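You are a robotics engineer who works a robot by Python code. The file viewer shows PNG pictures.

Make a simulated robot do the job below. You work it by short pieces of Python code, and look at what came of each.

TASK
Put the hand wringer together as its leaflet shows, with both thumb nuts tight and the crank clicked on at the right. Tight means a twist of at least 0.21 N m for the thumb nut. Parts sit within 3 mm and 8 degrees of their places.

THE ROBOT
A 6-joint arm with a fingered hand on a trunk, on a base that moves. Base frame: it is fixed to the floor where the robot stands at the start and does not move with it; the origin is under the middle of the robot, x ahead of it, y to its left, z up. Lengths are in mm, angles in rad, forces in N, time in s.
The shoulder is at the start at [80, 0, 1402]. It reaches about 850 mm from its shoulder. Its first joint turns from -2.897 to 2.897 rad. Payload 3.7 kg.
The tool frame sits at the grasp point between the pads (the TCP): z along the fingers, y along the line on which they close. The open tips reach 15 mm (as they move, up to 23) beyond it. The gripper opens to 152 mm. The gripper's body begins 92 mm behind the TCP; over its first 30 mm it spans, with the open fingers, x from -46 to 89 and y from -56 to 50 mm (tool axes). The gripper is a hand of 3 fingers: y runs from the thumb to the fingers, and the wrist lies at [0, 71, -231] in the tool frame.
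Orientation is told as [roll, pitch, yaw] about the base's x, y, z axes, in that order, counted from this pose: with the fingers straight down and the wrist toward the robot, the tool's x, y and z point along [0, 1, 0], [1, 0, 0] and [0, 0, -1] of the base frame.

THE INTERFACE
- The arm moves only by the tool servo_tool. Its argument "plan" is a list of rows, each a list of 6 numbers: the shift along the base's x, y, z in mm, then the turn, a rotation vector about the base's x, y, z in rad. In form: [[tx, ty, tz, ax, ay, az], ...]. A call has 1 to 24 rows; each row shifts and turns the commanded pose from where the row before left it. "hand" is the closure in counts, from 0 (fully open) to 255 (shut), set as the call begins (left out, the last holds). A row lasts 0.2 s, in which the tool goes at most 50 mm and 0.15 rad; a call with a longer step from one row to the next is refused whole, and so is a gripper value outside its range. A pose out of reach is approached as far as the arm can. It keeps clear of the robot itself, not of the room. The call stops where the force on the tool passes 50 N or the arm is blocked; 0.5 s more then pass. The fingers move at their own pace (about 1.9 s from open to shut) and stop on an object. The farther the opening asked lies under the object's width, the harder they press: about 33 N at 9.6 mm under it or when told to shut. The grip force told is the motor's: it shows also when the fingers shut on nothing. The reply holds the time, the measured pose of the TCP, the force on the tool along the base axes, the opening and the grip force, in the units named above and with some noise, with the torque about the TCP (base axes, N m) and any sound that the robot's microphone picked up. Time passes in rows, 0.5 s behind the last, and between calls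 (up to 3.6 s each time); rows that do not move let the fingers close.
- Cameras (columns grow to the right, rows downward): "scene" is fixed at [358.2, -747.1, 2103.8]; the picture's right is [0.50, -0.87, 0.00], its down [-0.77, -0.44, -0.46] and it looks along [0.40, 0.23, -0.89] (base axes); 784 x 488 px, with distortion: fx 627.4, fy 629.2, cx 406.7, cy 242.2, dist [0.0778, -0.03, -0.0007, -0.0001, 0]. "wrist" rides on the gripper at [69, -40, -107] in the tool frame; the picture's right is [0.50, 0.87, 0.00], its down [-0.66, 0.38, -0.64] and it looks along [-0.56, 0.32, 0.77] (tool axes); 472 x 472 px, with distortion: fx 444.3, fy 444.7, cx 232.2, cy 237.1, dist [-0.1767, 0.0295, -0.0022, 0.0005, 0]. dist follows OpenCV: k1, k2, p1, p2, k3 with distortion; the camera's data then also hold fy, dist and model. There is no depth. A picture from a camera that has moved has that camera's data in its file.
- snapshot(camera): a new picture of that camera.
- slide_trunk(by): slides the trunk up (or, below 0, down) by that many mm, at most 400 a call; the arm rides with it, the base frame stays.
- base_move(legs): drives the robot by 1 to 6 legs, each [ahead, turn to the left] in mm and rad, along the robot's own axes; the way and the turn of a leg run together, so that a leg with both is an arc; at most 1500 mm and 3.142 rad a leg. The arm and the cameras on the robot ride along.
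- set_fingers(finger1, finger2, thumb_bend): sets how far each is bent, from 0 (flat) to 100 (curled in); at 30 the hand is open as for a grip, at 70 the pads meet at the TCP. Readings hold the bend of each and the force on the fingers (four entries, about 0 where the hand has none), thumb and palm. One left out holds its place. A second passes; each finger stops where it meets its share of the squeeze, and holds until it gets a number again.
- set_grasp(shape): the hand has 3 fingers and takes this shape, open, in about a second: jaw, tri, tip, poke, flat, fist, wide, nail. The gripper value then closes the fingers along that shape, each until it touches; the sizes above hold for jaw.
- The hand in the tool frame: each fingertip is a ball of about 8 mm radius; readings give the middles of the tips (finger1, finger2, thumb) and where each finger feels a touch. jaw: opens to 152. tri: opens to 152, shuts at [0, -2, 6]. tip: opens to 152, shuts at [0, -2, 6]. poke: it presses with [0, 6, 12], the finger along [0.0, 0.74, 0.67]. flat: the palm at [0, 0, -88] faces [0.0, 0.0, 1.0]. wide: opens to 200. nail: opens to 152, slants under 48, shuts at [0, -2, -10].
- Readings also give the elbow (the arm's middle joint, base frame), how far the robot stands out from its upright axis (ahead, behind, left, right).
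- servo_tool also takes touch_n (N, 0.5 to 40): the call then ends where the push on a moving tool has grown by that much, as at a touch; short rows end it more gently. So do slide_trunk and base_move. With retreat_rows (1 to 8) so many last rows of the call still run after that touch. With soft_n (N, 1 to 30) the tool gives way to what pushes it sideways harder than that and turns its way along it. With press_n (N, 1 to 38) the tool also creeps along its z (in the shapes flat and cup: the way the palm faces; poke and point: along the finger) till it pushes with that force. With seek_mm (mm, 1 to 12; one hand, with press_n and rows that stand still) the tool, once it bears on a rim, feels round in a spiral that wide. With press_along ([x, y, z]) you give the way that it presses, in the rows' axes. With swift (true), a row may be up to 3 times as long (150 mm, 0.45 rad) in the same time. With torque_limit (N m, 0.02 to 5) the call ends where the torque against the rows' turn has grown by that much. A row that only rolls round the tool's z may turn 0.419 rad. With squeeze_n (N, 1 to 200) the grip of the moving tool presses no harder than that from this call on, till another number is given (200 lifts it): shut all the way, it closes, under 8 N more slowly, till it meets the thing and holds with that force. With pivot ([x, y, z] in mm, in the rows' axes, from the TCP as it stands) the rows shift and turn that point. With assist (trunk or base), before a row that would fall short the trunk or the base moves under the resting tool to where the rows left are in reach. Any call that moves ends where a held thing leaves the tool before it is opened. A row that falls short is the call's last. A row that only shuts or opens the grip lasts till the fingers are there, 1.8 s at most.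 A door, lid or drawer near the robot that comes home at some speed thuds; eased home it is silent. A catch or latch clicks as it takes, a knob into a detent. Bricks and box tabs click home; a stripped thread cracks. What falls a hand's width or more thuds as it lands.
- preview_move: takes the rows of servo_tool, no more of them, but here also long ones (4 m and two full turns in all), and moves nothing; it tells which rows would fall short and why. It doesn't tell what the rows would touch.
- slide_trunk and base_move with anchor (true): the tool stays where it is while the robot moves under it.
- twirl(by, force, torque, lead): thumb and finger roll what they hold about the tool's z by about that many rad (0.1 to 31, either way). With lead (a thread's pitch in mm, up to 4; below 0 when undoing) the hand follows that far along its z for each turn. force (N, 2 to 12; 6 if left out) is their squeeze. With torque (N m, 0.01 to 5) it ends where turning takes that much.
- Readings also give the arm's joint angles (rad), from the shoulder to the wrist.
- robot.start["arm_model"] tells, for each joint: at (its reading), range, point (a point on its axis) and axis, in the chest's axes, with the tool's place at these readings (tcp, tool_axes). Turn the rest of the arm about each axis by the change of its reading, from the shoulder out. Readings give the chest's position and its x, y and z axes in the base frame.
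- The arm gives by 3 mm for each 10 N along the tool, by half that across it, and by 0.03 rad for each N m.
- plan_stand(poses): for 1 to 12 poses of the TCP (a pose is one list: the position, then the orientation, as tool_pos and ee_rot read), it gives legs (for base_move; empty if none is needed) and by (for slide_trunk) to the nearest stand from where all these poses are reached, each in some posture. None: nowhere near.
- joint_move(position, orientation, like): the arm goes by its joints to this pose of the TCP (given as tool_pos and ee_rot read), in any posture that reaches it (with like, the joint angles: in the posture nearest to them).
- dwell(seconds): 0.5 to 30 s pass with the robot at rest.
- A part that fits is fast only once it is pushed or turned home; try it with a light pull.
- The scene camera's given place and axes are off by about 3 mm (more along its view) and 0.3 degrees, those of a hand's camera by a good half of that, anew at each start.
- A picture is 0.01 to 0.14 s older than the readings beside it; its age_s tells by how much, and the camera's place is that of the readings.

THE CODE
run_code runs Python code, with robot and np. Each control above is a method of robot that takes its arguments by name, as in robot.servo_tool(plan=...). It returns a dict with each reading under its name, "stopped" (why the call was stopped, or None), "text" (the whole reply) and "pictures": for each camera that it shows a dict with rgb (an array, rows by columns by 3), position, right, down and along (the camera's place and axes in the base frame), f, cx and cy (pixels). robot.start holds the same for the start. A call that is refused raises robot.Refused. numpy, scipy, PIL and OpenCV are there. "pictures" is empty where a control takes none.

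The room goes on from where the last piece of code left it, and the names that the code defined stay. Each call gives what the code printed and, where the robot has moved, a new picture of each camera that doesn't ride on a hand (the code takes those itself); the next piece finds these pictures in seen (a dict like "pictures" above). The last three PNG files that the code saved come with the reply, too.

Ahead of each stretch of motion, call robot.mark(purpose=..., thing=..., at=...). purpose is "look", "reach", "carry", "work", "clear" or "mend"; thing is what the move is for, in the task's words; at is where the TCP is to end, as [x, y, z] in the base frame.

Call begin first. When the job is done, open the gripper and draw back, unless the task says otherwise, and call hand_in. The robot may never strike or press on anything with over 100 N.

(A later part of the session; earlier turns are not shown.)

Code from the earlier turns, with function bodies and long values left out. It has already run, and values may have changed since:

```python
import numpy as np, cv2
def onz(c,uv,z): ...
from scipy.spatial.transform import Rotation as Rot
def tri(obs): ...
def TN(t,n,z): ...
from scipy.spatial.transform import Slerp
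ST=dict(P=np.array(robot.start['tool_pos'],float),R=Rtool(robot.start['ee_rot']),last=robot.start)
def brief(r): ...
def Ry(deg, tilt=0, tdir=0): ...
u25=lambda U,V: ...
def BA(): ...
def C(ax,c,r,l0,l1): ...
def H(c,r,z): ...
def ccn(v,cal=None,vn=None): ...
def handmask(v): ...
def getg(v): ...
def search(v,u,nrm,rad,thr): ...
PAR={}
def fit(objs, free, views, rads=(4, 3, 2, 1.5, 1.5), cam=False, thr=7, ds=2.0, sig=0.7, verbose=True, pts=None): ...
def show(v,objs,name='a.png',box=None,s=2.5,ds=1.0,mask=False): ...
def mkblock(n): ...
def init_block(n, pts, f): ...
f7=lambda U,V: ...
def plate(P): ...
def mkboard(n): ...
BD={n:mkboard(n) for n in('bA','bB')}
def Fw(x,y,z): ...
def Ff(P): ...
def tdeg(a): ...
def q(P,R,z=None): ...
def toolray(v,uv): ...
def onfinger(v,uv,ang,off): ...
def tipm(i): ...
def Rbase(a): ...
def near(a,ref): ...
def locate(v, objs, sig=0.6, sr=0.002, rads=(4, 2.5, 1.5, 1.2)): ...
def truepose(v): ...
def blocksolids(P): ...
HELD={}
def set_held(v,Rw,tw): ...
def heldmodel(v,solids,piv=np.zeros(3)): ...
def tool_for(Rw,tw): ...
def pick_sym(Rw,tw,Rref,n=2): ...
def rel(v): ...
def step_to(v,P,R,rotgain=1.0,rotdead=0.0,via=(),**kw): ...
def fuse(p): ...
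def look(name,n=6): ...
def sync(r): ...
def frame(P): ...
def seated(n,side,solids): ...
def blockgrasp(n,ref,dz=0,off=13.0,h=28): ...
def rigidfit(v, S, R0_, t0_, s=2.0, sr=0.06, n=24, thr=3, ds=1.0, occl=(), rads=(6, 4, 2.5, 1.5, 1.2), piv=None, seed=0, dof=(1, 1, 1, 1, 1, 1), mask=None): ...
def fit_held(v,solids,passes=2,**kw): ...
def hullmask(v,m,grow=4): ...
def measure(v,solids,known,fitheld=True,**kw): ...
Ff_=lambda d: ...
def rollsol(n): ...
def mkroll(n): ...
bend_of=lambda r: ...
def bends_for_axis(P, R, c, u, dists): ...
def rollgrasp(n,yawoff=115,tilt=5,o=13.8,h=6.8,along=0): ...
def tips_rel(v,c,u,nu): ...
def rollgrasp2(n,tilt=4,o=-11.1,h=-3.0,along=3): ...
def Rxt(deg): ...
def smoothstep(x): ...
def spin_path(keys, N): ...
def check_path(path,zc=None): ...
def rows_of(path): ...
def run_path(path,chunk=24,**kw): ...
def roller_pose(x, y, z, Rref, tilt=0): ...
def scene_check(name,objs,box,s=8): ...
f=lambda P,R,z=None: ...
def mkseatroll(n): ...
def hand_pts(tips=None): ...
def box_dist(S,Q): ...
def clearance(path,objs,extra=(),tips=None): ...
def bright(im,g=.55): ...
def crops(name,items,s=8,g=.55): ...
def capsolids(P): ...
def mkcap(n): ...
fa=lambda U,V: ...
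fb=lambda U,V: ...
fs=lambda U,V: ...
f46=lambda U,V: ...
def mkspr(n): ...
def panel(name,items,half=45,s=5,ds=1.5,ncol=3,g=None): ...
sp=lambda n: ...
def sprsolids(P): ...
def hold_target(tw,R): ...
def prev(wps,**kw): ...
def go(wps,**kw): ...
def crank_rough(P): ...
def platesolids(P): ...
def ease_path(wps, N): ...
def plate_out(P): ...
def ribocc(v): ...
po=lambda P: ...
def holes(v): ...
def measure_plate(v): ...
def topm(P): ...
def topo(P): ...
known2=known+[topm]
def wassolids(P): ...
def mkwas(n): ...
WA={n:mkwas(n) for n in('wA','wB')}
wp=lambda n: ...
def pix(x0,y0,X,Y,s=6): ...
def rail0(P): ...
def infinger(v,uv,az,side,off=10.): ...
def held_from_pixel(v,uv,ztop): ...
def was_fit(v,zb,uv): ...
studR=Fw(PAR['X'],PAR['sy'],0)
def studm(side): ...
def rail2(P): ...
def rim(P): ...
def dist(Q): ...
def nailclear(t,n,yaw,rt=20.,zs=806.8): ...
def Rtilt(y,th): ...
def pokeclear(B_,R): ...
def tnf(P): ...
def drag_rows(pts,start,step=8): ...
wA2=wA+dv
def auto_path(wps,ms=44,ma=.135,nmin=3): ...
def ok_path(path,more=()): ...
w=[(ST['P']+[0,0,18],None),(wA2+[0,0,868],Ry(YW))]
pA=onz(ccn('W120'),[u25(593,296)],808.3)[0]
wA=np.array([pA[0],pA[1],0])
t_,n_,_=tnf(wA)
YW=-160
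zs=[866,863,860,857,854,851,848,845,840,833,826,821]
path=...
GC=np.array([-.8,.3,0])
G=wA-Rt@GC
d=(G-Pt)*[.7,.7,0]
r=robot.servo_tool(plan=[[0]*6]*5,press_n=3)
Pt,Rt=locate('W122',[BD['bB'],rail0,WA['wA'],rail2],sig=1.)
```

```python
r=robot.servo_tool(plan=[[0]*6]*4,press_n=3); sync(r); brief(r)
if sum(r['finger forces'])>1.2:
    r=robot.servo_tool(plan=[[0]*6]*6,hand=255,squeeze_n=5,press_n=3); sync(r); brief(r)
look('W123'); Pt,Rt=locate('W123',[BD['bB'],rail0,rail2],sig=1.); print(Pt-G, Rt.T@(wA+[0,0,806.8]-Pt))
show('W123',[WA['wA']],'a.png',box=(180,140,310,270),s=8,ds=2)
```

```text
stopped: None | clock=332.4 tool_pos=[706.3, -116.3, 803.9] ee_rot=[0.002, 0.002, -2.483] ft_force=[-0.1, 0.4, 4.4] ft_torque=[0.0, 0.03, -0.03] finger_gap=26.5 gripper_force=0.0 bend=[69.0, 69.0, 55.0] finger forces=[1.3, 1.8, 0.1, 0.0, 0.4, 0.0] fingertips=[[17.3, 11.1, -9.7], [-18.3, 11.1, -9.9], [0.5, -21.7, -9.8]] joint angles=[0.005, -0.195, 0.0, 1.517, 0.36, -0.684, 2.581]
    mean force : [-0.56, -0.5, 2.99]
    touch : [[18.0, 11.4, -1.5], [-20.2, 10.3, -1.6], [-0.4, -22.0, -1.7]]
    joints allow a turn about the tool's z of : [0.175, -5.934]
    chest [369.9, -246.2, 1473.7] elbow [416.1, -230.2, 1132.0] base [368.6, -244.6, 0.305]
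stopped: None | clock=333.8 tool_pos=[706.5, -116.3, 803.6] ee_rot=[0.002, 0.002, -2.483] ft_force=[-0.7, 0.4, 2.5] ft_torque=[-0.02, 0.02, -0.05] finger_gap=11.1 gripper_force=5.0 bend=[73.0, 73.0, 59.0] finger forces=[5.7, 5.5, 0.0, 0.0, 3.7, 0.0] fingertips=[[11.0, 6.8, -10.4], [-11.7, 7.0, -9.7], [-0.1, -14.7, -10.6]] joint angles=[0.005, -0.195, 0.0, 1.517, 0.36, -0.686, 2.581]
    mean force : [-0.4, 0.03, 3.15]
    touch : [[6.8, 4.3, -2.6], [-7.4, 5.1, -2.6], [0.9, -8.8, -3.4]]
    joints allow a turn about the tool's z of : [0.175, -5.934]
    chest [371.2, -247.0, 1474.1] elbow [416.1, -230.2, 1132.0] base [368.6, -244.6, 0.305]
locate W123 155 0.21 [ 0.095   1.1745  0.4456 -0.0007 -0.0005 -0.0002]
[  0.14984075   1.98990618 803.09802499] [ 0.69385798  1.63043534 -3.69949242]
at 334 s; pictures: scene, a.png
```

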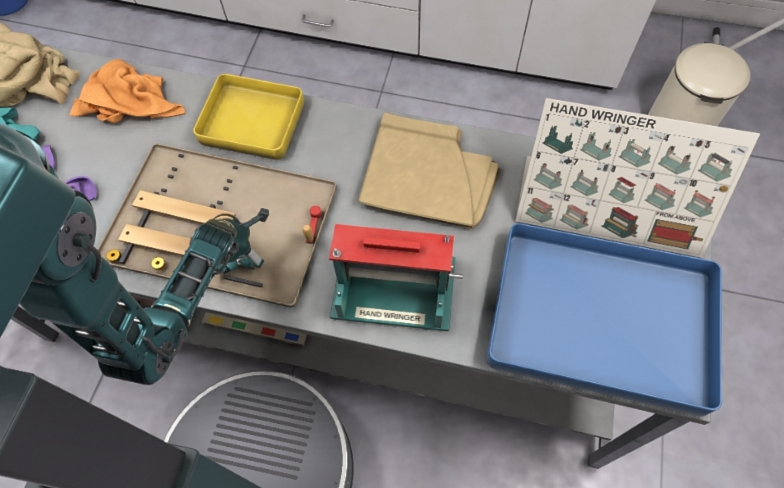

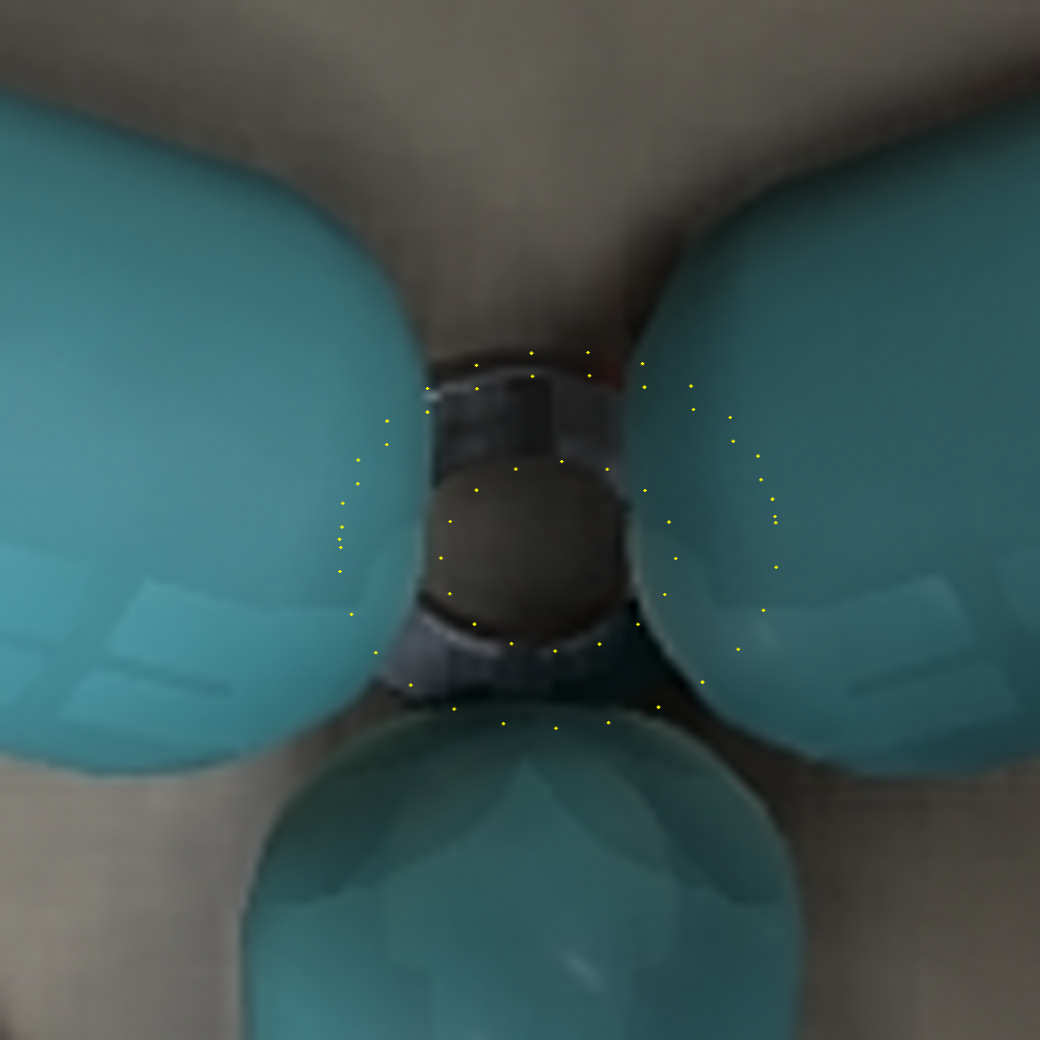

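```python
ST['P'],ST['R']=truepose('W123'); P0=ST['P']
robot.mark(purpose='carry',thing='second washer',at=[float(x) for x in studR+[0,0,1017]])
r=go([(P0+[0,0,32],None)],step=8,smooth=False)
look('W124'); m=was_fit('W124',-3.5,pix(180,140,527,552,8))
show('W124',[m],'a.png',box=(190,150,300,260),s=9,ds=1.5)
```

```text
stopped: None | clock=335.0 tool_pos=[705.6, -116.4, 833.2] ee_rot=[0.002, 0.002, -2.483] ft_force=[0.4, 0.2, 0.0] ft_torque=[-0.01, -0.01, -0.04] finger_gap=11.1 gripper_force=4.6 bend=[73.0, 73.0, 59.0] finger forces=[4.3, 4.3, 0.1, 0.0, 3.5, 0.0] fingertips=[[11.0, 6.8, -10.4], [-11.7, 7.0, -9.7], [-0.1, -14.7, -10.6]] joint angles=[0.005, -0.227, 0.0, 1.667, 0.316, -0.798, 2.639]
    touch : [[7.2, 2.9, -3.4], [-6.4, 4.2, -3.2], [0.7, -7.7, -3.1]]
    joints allow a turn about the tool's z of : [0.175, -2.094]
    chest [371.1, -247.0, 1474.1] elbow [406.1, -236.8, 1130.2] base [368.6, -244.6, 0.305]
    meas-cmd [-1.5 -0.6 -1.9] [0.001 0.001 0.   ]
washer in tool [ 0.23  0.59 -3.5 ]
at 335 s; pictures: scene, a.png
```

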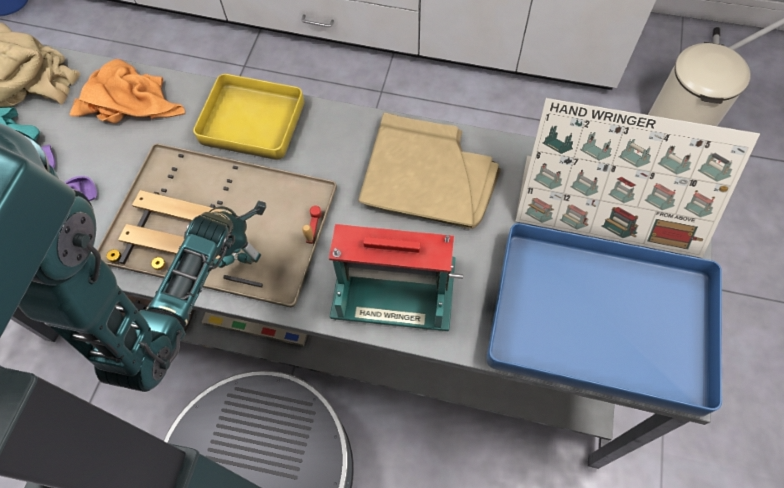

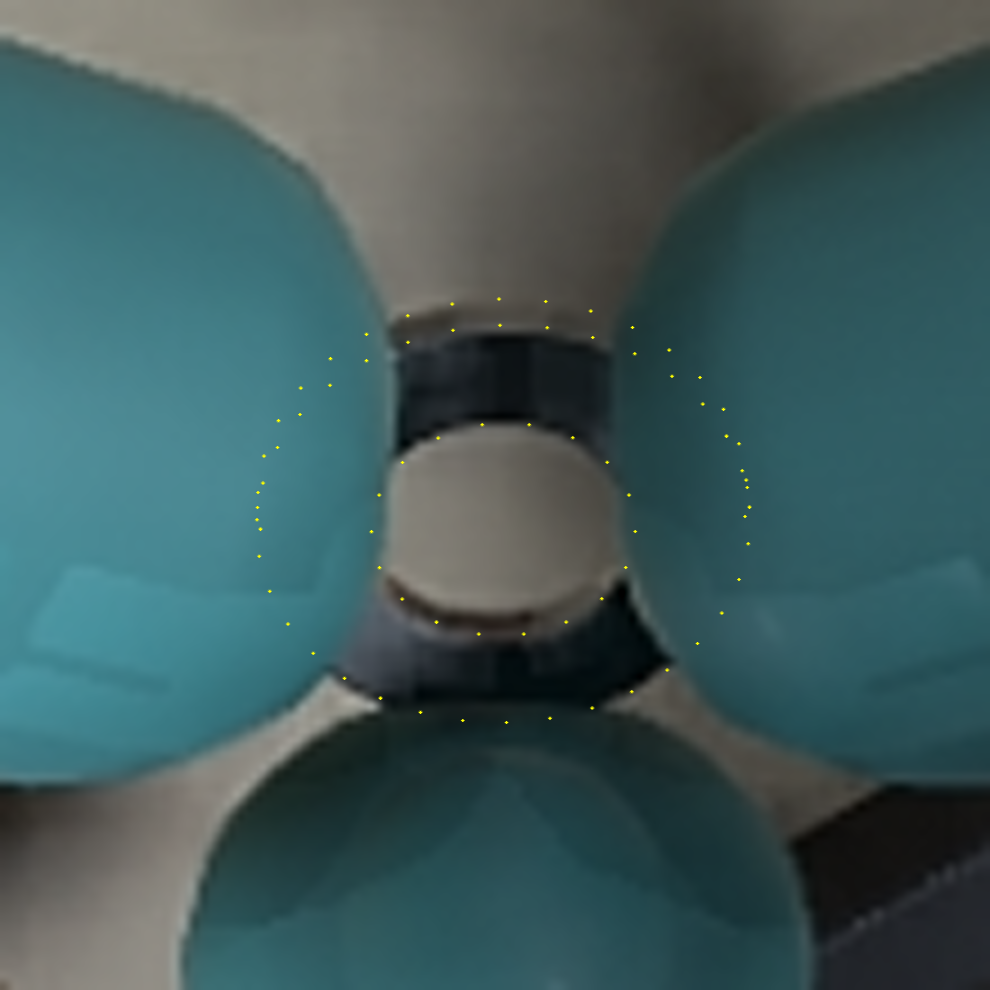

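```python
Rh=Ry(-165); Ph=hold_target(studR+[0,0,PAR['zst']+8],Rh)
w=[(TN(380,650,940),Ry(-160)),(TN(490,672,1025),Ry(-162)),(TN(600,684,1044),Rh),(Ph+(TN(-40,0,0)-TN(0,0,0))+[0,0,12],Rh),(Ph,Rh)]
path=auto_path(w,ms=40); check_path(path); clearance(path,[frame,topm,crank_rough])
if ok_path(path,[(Ph-[0,0,25],Rh)]):
    r=run_path(path); brief(r)
    look('W125'); locate('W125',known2); m=heldmodel('W125',wassolids); rel('W125')
    show('W125',[frame,topm,m],'b.png',s=2.4,ds=3)
    show('W125',[studm(1),m,topo],'a.png',box=(195,130,295,240),s=11,ds=1.2)
```

```text
['0.36/454/2.6', '0.38/439/2.6', '0.40/418/2.6', '0.44/395/2.6', '0.47/377/2.5', '0.46/365/2.5', '0.43/359/2.5', '0.36/362/2.4', '0.31/373/2.4', '0.28/388/2.4', '0.27/409/2.3', '0.27/433/2.3', '0.28/460/2.2', '0.31/488/2.1', '0.35/516/2.0', '0.39/540/2.0', '0.44/556/1.9', '0.46/563/1.9'] max step 39.3 0.022
clear 91(1) 100(1) 106(6) 105(6) 111(6) 91(7) 68(7) 53(6) 33(6) 31(5) 32(6) 28(6) 23(10) 21(10) 19(10) 16(10) 9(5) 8(9)
  row 24 err [-0.7 -0.5 -0.7] F [0.4, -0.4, 0.1] fingers [3.4, 3.4, 0.1, 0.1, 3.5, 0.0] [[7.1, 2.3, -2.9], [-6.2, 4.7, -3.5], [1.3, -9.2, -2.1]]
stopped: None | clock=339.0 tool_pos=[888.4, -536.7, 1028.1] ee_rot=[-0.004, -0.002, -2.575] ft_force=[0.4, -0.4, 0.1] ft_torque=[0.02, 0.0, -0.01] finger_gap=11.2 gripper_force=5.0 bend=[73.0, 73.0, 59.0] finger forces=[3.4, 3.4, 0.1, 0.1, 3.5, 0.0] fingertips=[[11.0, 6.8, -10.4], [-11.2, 6.0, -9.3], [-0.1, -14.7, -10.6]] joint angles=[1.052, 0.745, 0.0, 1.005, 0.67, -1.55, 1.888]
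    touch : [[7.1, 2.3, -2.9], [-6.2, 4.7, -3.5], [1.3, -9.2, -2.1]]
    joints allow a turn about the tool's z of : [1.047, -0.698]
    chest [371.5, -247.4, 1474.2] elbow [637.0, -395.3, 1247.3] base [368.6, -244.6, 0.305]
locate W125 1375 0.34 [ 0.7594  1.5891 -1.3388 -0.0025  0.0028  0.0012]
part in frame [ 104.53   25.84 1031.29] rot deg [-0.35  0.18  9.22]
at 339 s; pictures: scene, b.png, a.png
```

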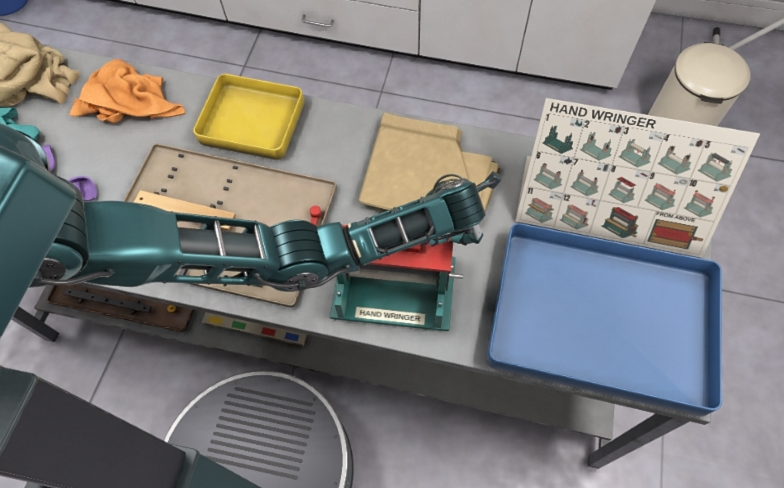

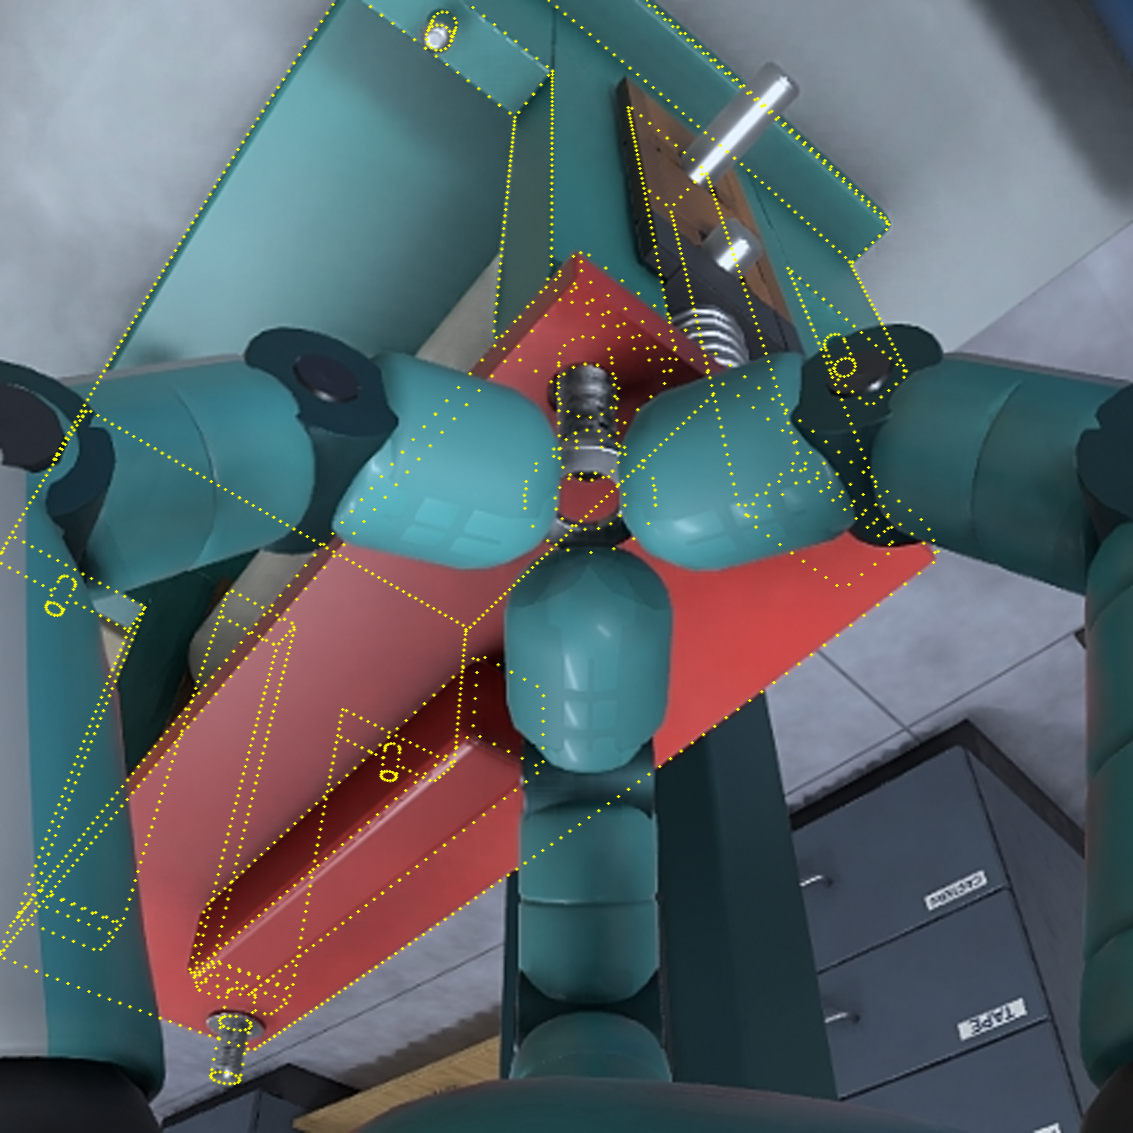

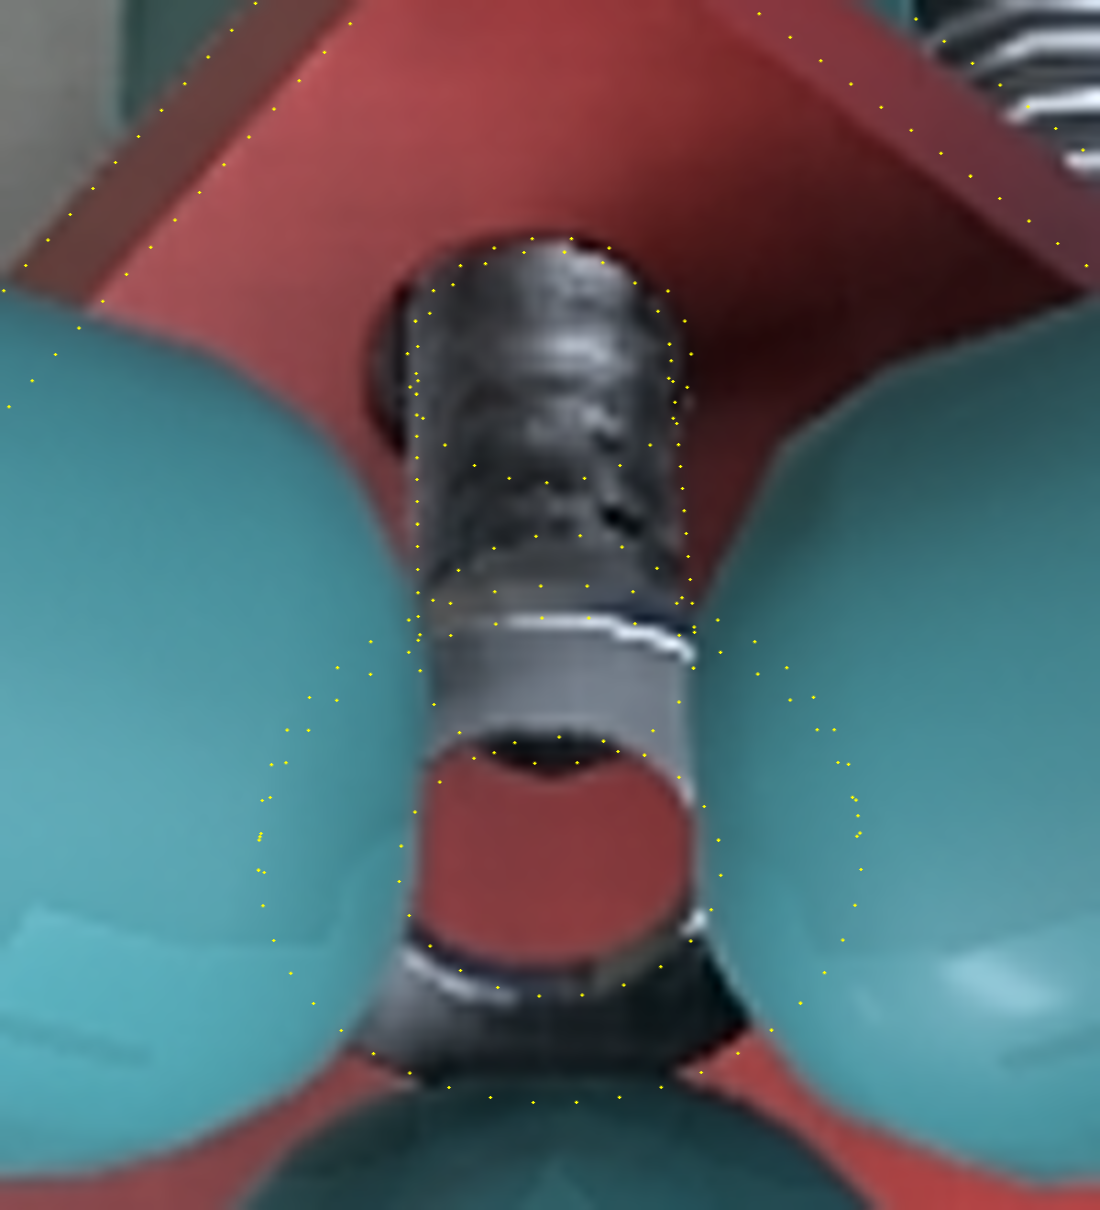

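```python
m=was_fit('W125',-3.3,pix(195,130,545,862,11))
Pt,Rt=truepose('W125')
st=onz(ccn('W125'),[pix(195,130,550,658,11)],PAR['zst']-.5)[0]; print(Ff(st))
hw=Pt+Rt@HELD['t']; print('washer - stud',(hw-st).round(2))
d=st-hw; d[2]=PAR['zst']+2.2-hw[2]
ST['P'],ST['R']=Pt,Rt
r=go([(Pt+d,None)],step=2.6,smooth=False)
look('W126'); locate('W126',known2); m=heldmodel('W126',wassolids); rel('W126')
show('W126',[studm(1),m],'a.png',box=(195,130,295,240),s=11,ds=1.2)
```

```text
washer in tool [ 0.11  0.22 -3.3 ]
[ 104.97074251   26.25271622 1023.75819301]
washer - stud [-0.31  0.55  7.33]
stopped: None | clock=339.7 tool_pos=[888.6, -538.6, 1023.7] ee_rot=[-0.003, -0.002, -2.575] ft_force=[-0.5, -0.7, 0.4] ft_torque=[-0.04, 0.01, -0.01] finger_gap=11.2 gripper_force=5.3 bend=[73.0, 73.0, 59.0] finger forces=[3.5, 3.3, 0.0, 0.1, 3.5, 0.0] fingertips=[[11.0, 6.8, -10.4], [-11.2, 6.0, -9.3], [-0.1, -14.7, -10.6]] joint angles=[1.052, 0.749, 0.0, 0.979, 0.67, -1.531, 1.873]
    touch : [[7.0, 3.2, -2.4], [-6.2, 3.8, -2.7], [0.6, -9.0, -3.3]]
    joints allow a turn about the tool's z of : [1.047, -0.524]
    chest [371.4, -247.4, 1474.2] elbow [634.8, -395.8, 1246.8] base [368.6, -244.6, 0.305]
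    meas-cmd [-1.3 -1.7  0.5] [ 0.001 -0.004 -0.   ]
locate W126 1357 0.36 [ 0.6847  1.6597 -0.9803 -0.0033  0.0033  0.0006]
part in frame [ 105.72   26.57 1026.22] rot deg [-0.39  0.1   9.25]
at 340 s; pictures: scene, a.png
```

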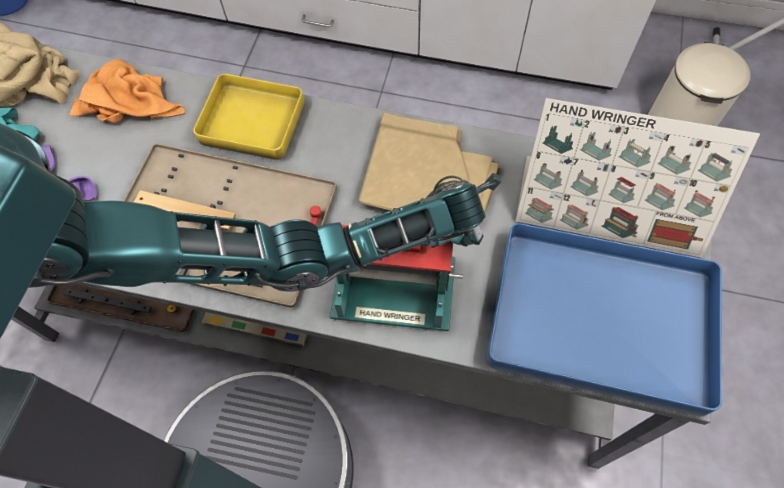

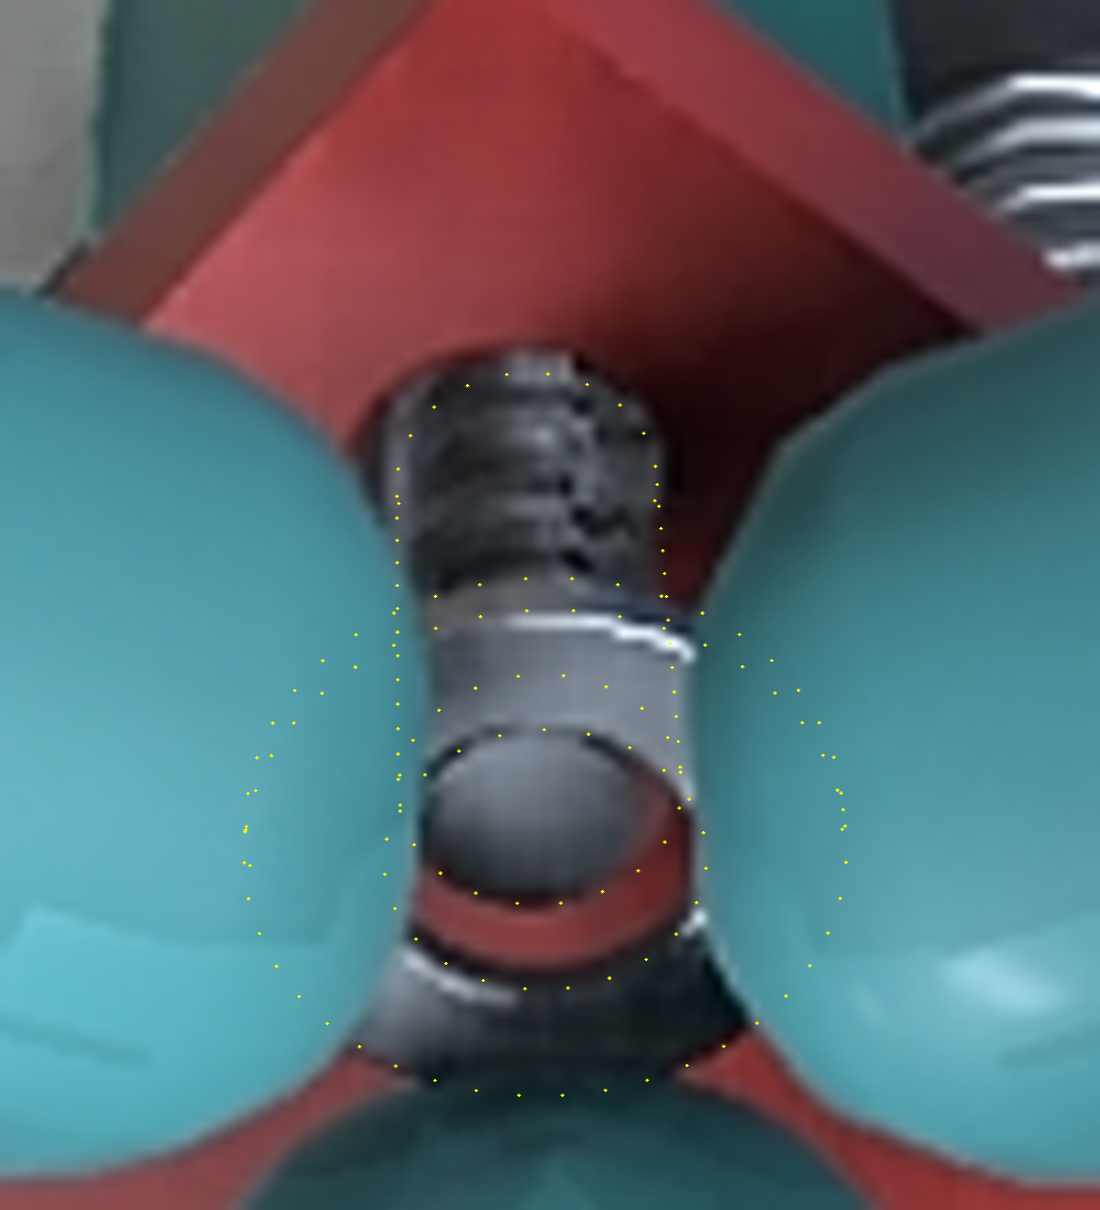

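```python
Pt,Rt=truepose('W126'); ST['P'],ST['R']=Pt,Rt
right=Rt@np.array([.5,.866,0]); away=Rt@np.array([-.866,.5,0]); c=(-.35*right+.4*away)*[1,1,0]
r=go([(Pt+c+[0,0,-.6],None),(Pt+c+[0,0,-7.5],None)],step=1.8,smooth=False,touch_n=2)
look('W127'); locate('W127',known2); rel('W127')
show('W127',[],'b.png',box=(195,130,295,260),s=8,ds=1.2)
```

```text
stopped: stopped in row 4: the force on the tool changed by as much as was asked; the commanded pose now lies on the row's line, as far along as the tool got | clock=341.1 tool_pos=[888.5, -536.5, 1020.5] ee_rot=[-0.003, -0.002, -2.575] ft_force=[-0.1, -0.9, 0.2] ft_torque=[-0.01, -0.01, 0.01] finger_gap=11.0 gripper_force=4.9 bend=[73.0, 73.0, 59.0] finger forces=[4.0, 4.1, 0.0, 0.1, 3.7, 0.0] fingertips=[[11.0, 6.8, -10.4], [-11.2, 6.0, -9.3], [-0.1, -14.7, -10.6]] joint angles=[1.052, 0.747, 0.0, 0.976, 0.67, -1.524, 1.869]
    touch : [[7.0, 2.8, -4.0], [-6.2, 3.9, -3.1], [0.7, -8.7, -2.9]]
    joints allow a turn about the tool's z of : [1.047, -0.524]
    stopped in row 4 : the force on the tool changed by as much as was asked; the commanded pose now lies on the row's line, as far along as the tool got
    chest [371.1, -247.2, 1474.1] elbow [634.3, -396.3, 1247.3] base [368.6, -244.6, 0.305]
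    meas-cmd [-1.8  0.5  5.1] [ 0.003 -0.004 -0.001]
locate W127 1323 0.36 [ 0.8285  1.5307 -0.6366 -0.0026  0.004   0.0002]
part in frame [ 104.95   26.9  1023.58] rot deg [-0.38  0.07  9.21]
at 341 s; pictures: scene, b.png
```

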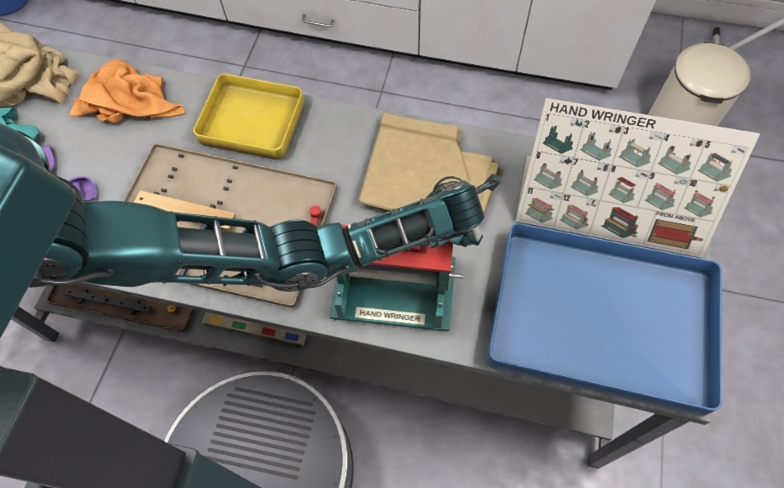

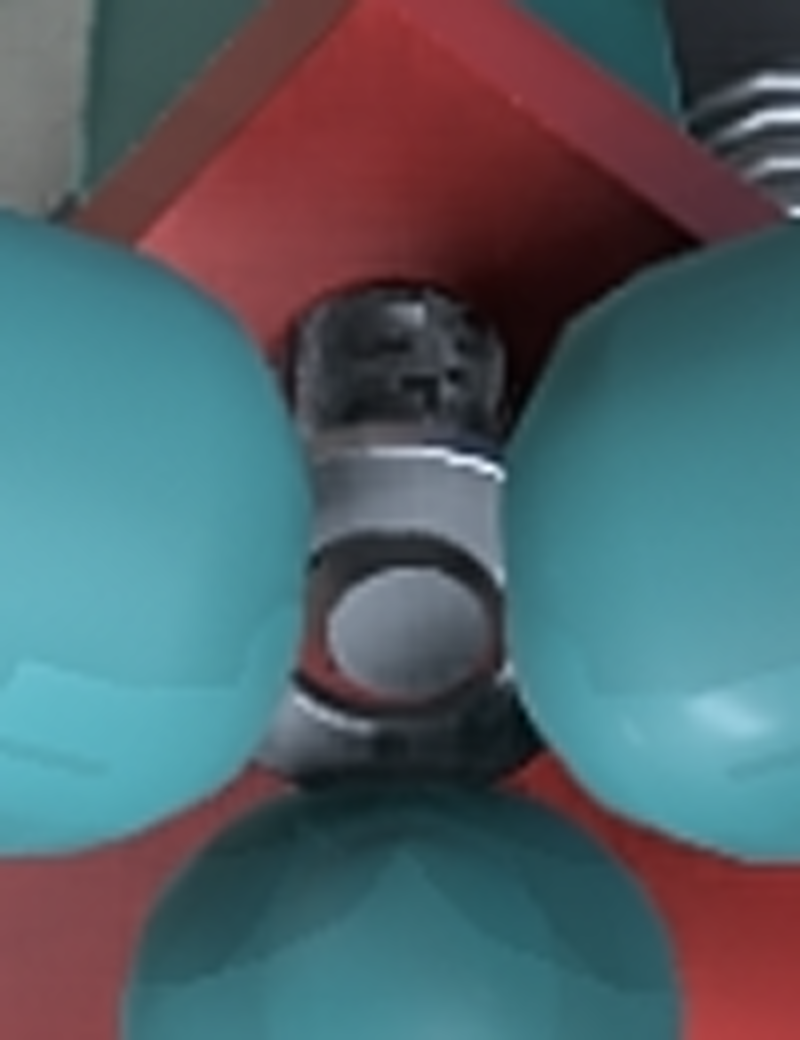

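```python
r=go([(ST['P']+right*.2*np.array([1,1,0])+[0,0,-4.5],None)],step=1.5,smooth=False,touch_n=3)
look('W128'); locate('W128',known2); rel('W128')
show('W128',[],'b.png',box=(195,130,295,260),s=8,ds=1.2)
```

```text
stopped: stopped in row 4: the force on the tool changed by as much as was asked; the commanded pose now lies on the row's line, as far along as the tool got | clock=342.3 tool_pos=[889.0, -537.5, 1019.0] ee_rot=[-0.003, -0.002, -2.575] ft_force=[-0.9, -1.2, -1.9] ft_torque=[0.03, 0.01, -0.04] finger_gap=10.7 gripper_force=5.4 bend=[73.0, 73.0, 59.0] finger forces=[3.7, 3.1, 0.1, 0.0, 2.3, 0.1] fingertips=[[11.0, 6.8, -10.4], [-11.2, 6.0, -9.3], [-0.1, -14.7, -10.6]] joint angles=[1.051, 0.744, 0.0, 0.977, 0.668, -1.522, 1.869]
    touch : [[7.0, 2.9, -1.6], [-6.4, 4.7, -2.1], [0.3, -9.8, -2.4]]
    joints allow a turn about the tool's z of : [1.047, -0.524]
    stopped in row 4 : the force on the tool changed by as much as was asked; the commanded pose now lies on the row's line, as far along as the tool got
    chest [369.2, -247.5, 1473.3] elbow [635.6, -398.2, 1245.6] base [368.6, -244.6, 0.305]
    meas-cmd [-0.5 -0.2  3. ] [-0.  0. -0.]
locate W128 1306 0.35 [ 0.5021  1.8869 -0.5443 -0.0029  0.0034  0.001 ]
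part in frame [ 104.44   26.56 1022.31] rot deg [-0.39  0.09  9.2 ]
at 342 s; pictures: scene, b.png
```

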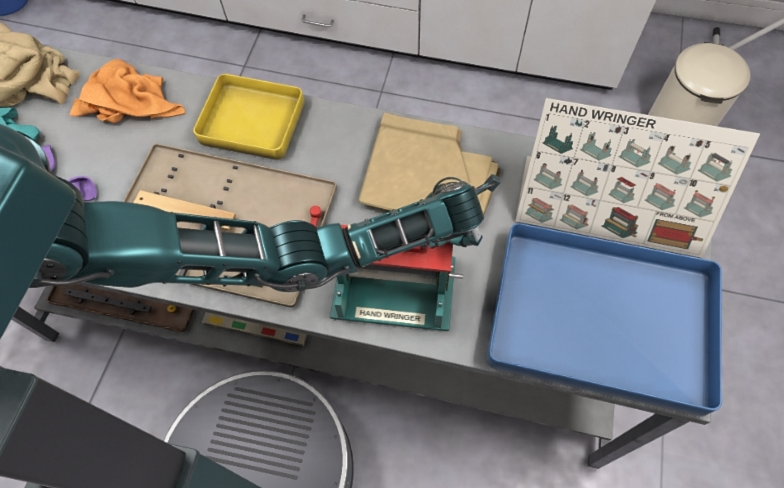

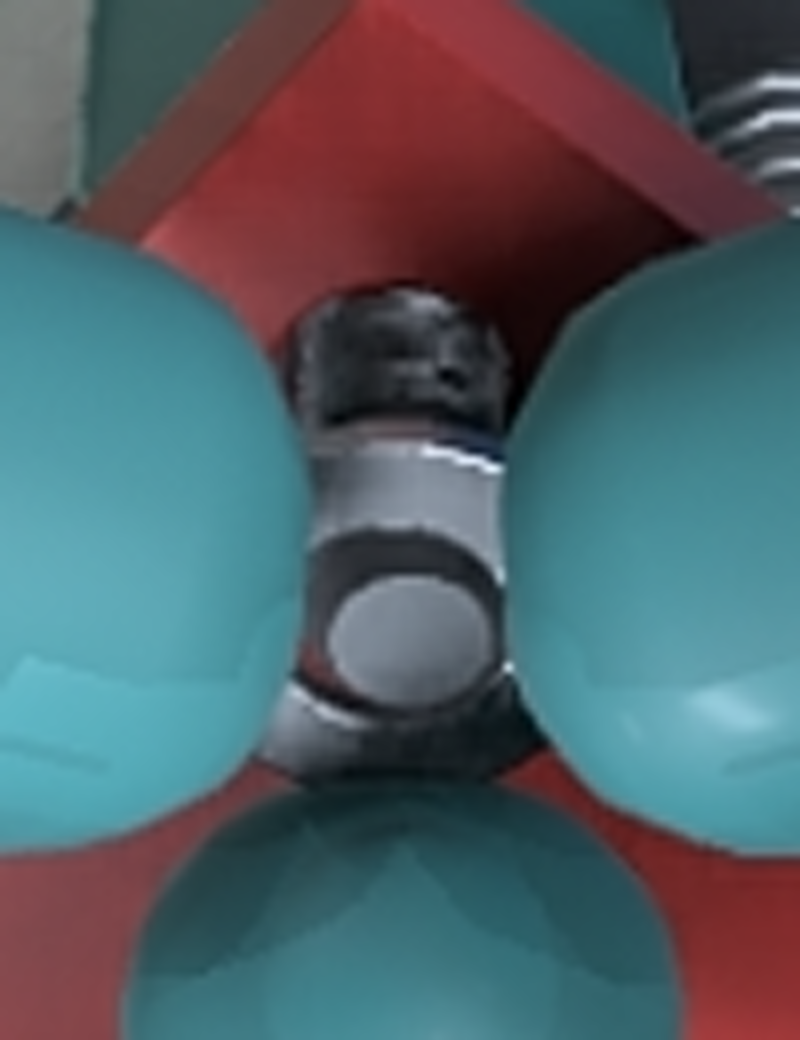

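```python
c=right*.6*np.array([1,1,0])
r=go([(ST['P']+c,None),(ST['P']+c+[0,0,-3.5],None)],step=1.2,smooth=False,touch_n=5)
look('W129'); locate('W129',known2); rel('W129')
show('W129',[],'b.png',box=(195,130,295,260),s=8,ds=1.2)
```

```text
stopped: None | clock=343.6 tool_pos=[888.3, -537.7, 1015.7] ee_rot=[-0.003, -0.002, -2.575] ft_force=[-2.4, -0.7, 0.9] ft_torque=[-0.01, 0.04, -0.01] finger_gap=10.6 gripper_force=4.4 bend=[73.0, 73.0, 59.0] finger forces=[3.9, 3.4, 0.0, 0.1, 2.3, 0.0] fingertips=[[11.0, 6.8, -10.4], [-11.2, 6.0, -9.3], [-0.1, -14.7, -10.6]] joint angles=[1.051, 0.747, 0.0, 0.958, 0.67, -1.511, 1.859]
    touch : [[5.7, 3.7, -2.2], [-6.0, 4.4, -2.7], [1.0, -9.2, -2.5]]
    joints allow a turn about the tool's z of : [1.047, -0.524]
    chest [368.9, -247.1, 1473.4] elbow [635.1, -398.4, 1249.2] base [368.6, -244.6, 0.305]
    meas-cmd [-1.5  0.9  0.2] [-0.  0. -0.]
locate W129 1268 0.35 [ 0.7305  1.718  -0.0826 -0.0029  0.0033  0.0009]
part in frame [ 104.78   26.76 1019.37] rot deg [-0.4   0.09  9.21]
at 344 s; pictures: scene, b.png
```

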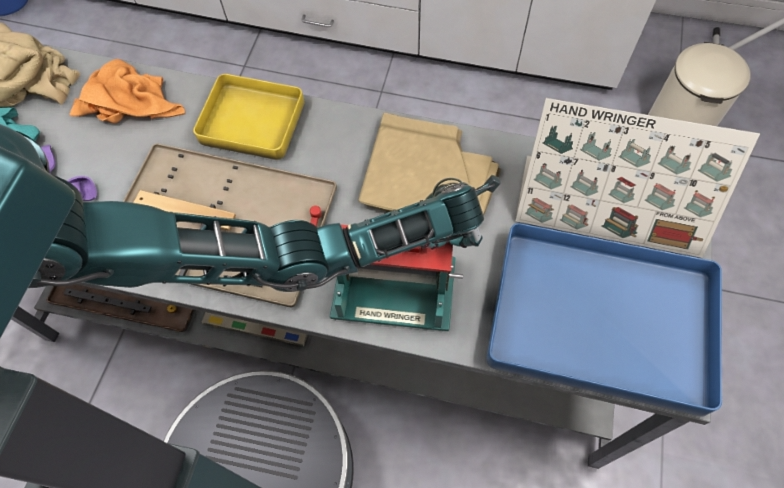

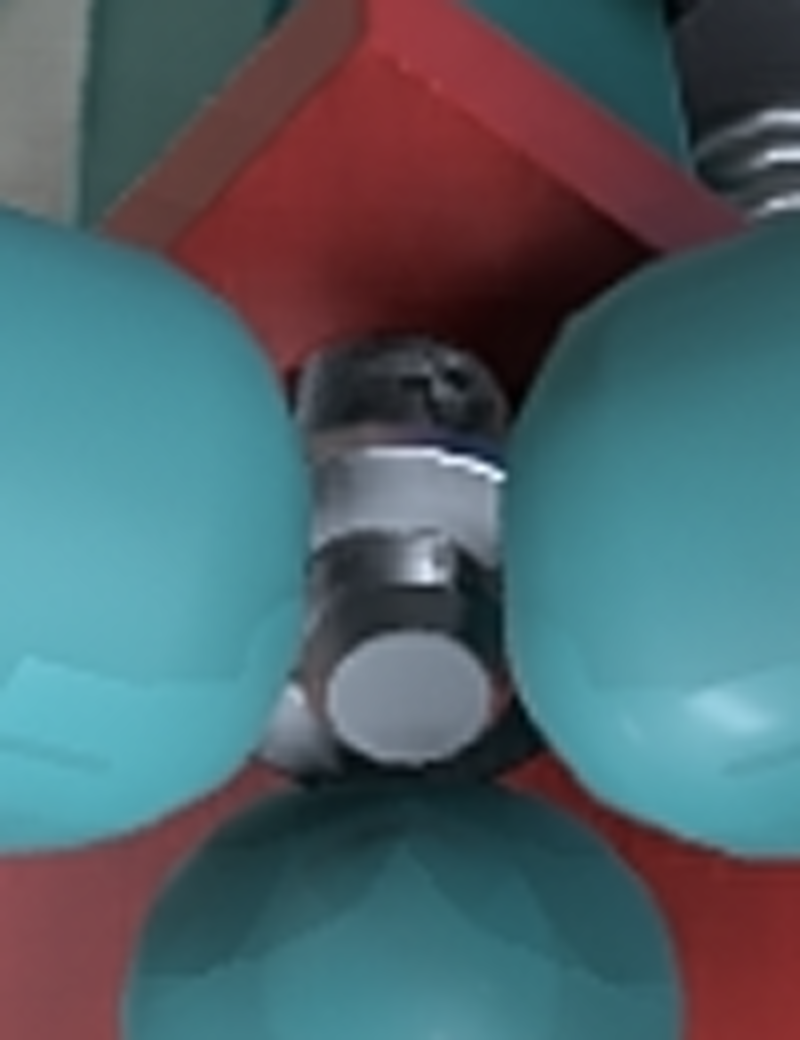

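```python
robot.mark(purpose='clear',thing='second washer',at=[float(x) for x in ST['P']+[0,0,25]])
r=robot.servo_tool(plan=[[0]*6]*2,hand=211); ST['last']=r; print(r['finger forces'],r['ft_force'])
look('W130'); locate('W130',known2)
show('W130',[WA['wR'],studm(1)],'b.png',box=(170,130,320,260),s=6,ds=2)
PAR.update(nr=13.,nh=14.,ni=4.,nAx=578.7,nAy=129.9,nBx=611.4,nBy=32.7)
def nutsolids(P): return [C(2,(0,0),P['nr'],0,P['nh']),H((0,0),P['ni'],P['nh'])]
def mknut(n):
    def m(P): return nutsolids(P),np.eye(3),np.array([P[n+'x'],P[n+'y'],P['zt']])
    return m
NU={n:mknut(n) for n in('nA','nB')}
pa,ra=tri([(ccn('W60'),u25(335,128)),(ccn('W61'),u25(238,215)),(ccn('W29'),pix(230,260,940,645,5))]); pb,rb=tri([(ccn('W113'),u25(243,210)),(ccn('W114'),u25(132,299)),(ccn('W46'),pix(200,150,737,436,4)),(ccn('W61'),u25(868,579)),(ccn('W66'),u25(386,871))]); print(pa,ra,pb,rb)
PAR.update(nAx=pa[0],nAy=pa[1],nBx=pb[0],nBy=pb[1],nh=(pa[2]+pb[2])/2-PAR['zt'])
fit([(NU['nA'],['W60','W61','W62','W29']),(NU['nB'],['W113','W114','W46','W47','W66'])],dict(nAx=1,nAy=1,nBx=1,nBy=1,nr=1,nh=1,ni=.5),['W60','W61','W62','W29','W113','W114','W46','W47','W66'],ds=1.)
npos=lambda n:[PAR[n+'x'],PAR[n+'y'],815]
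print(tnf(np.array(npos('nA'))),tnf(np.array(npos('nB'))))
panel('a.png',[(v,npos('nA'),[NU['nA']]) for v in('W60','W61','W29')]+[(v,npos('nB'),[NU['nB']]) for v in('W113','W114','W46')],half=58,s=4.3,ncol=3)
```

```text
[0.0, 0.1, 0.0, 0.0, 0.1, 0.0] [0.1, -0.5, 0.5]
locate W130 1274 0.36 [ 0.555   2.1261 -0.9642 -0.0042  0.0015 -0.0002]
[579.48893381 130.25495067 824.06454598] [[-0.3, 0.7], [0.8, 0.9], [-0.8, -0.1]] [611.25386405  32.66257925 822.49232103] [[-0.3, 0.2], [0.1, -0.6], [-0.0, -0.1], [-0.1, 0.9], [0.3, -0.3]]
n 1240 median|r| 0.49 nAx=578.9(0.0) nAy=130.0(0.0) nBx=611.1(0.0) nBy=32.5(0.0) nr=13.3(0.0) nh=15.8(0.0) ni=4.4(0.0)
[ 50.1 591.2 815. ] [152.8 592.6 815. ]
at 345 s; pictures: scene, b.png, a.png
```

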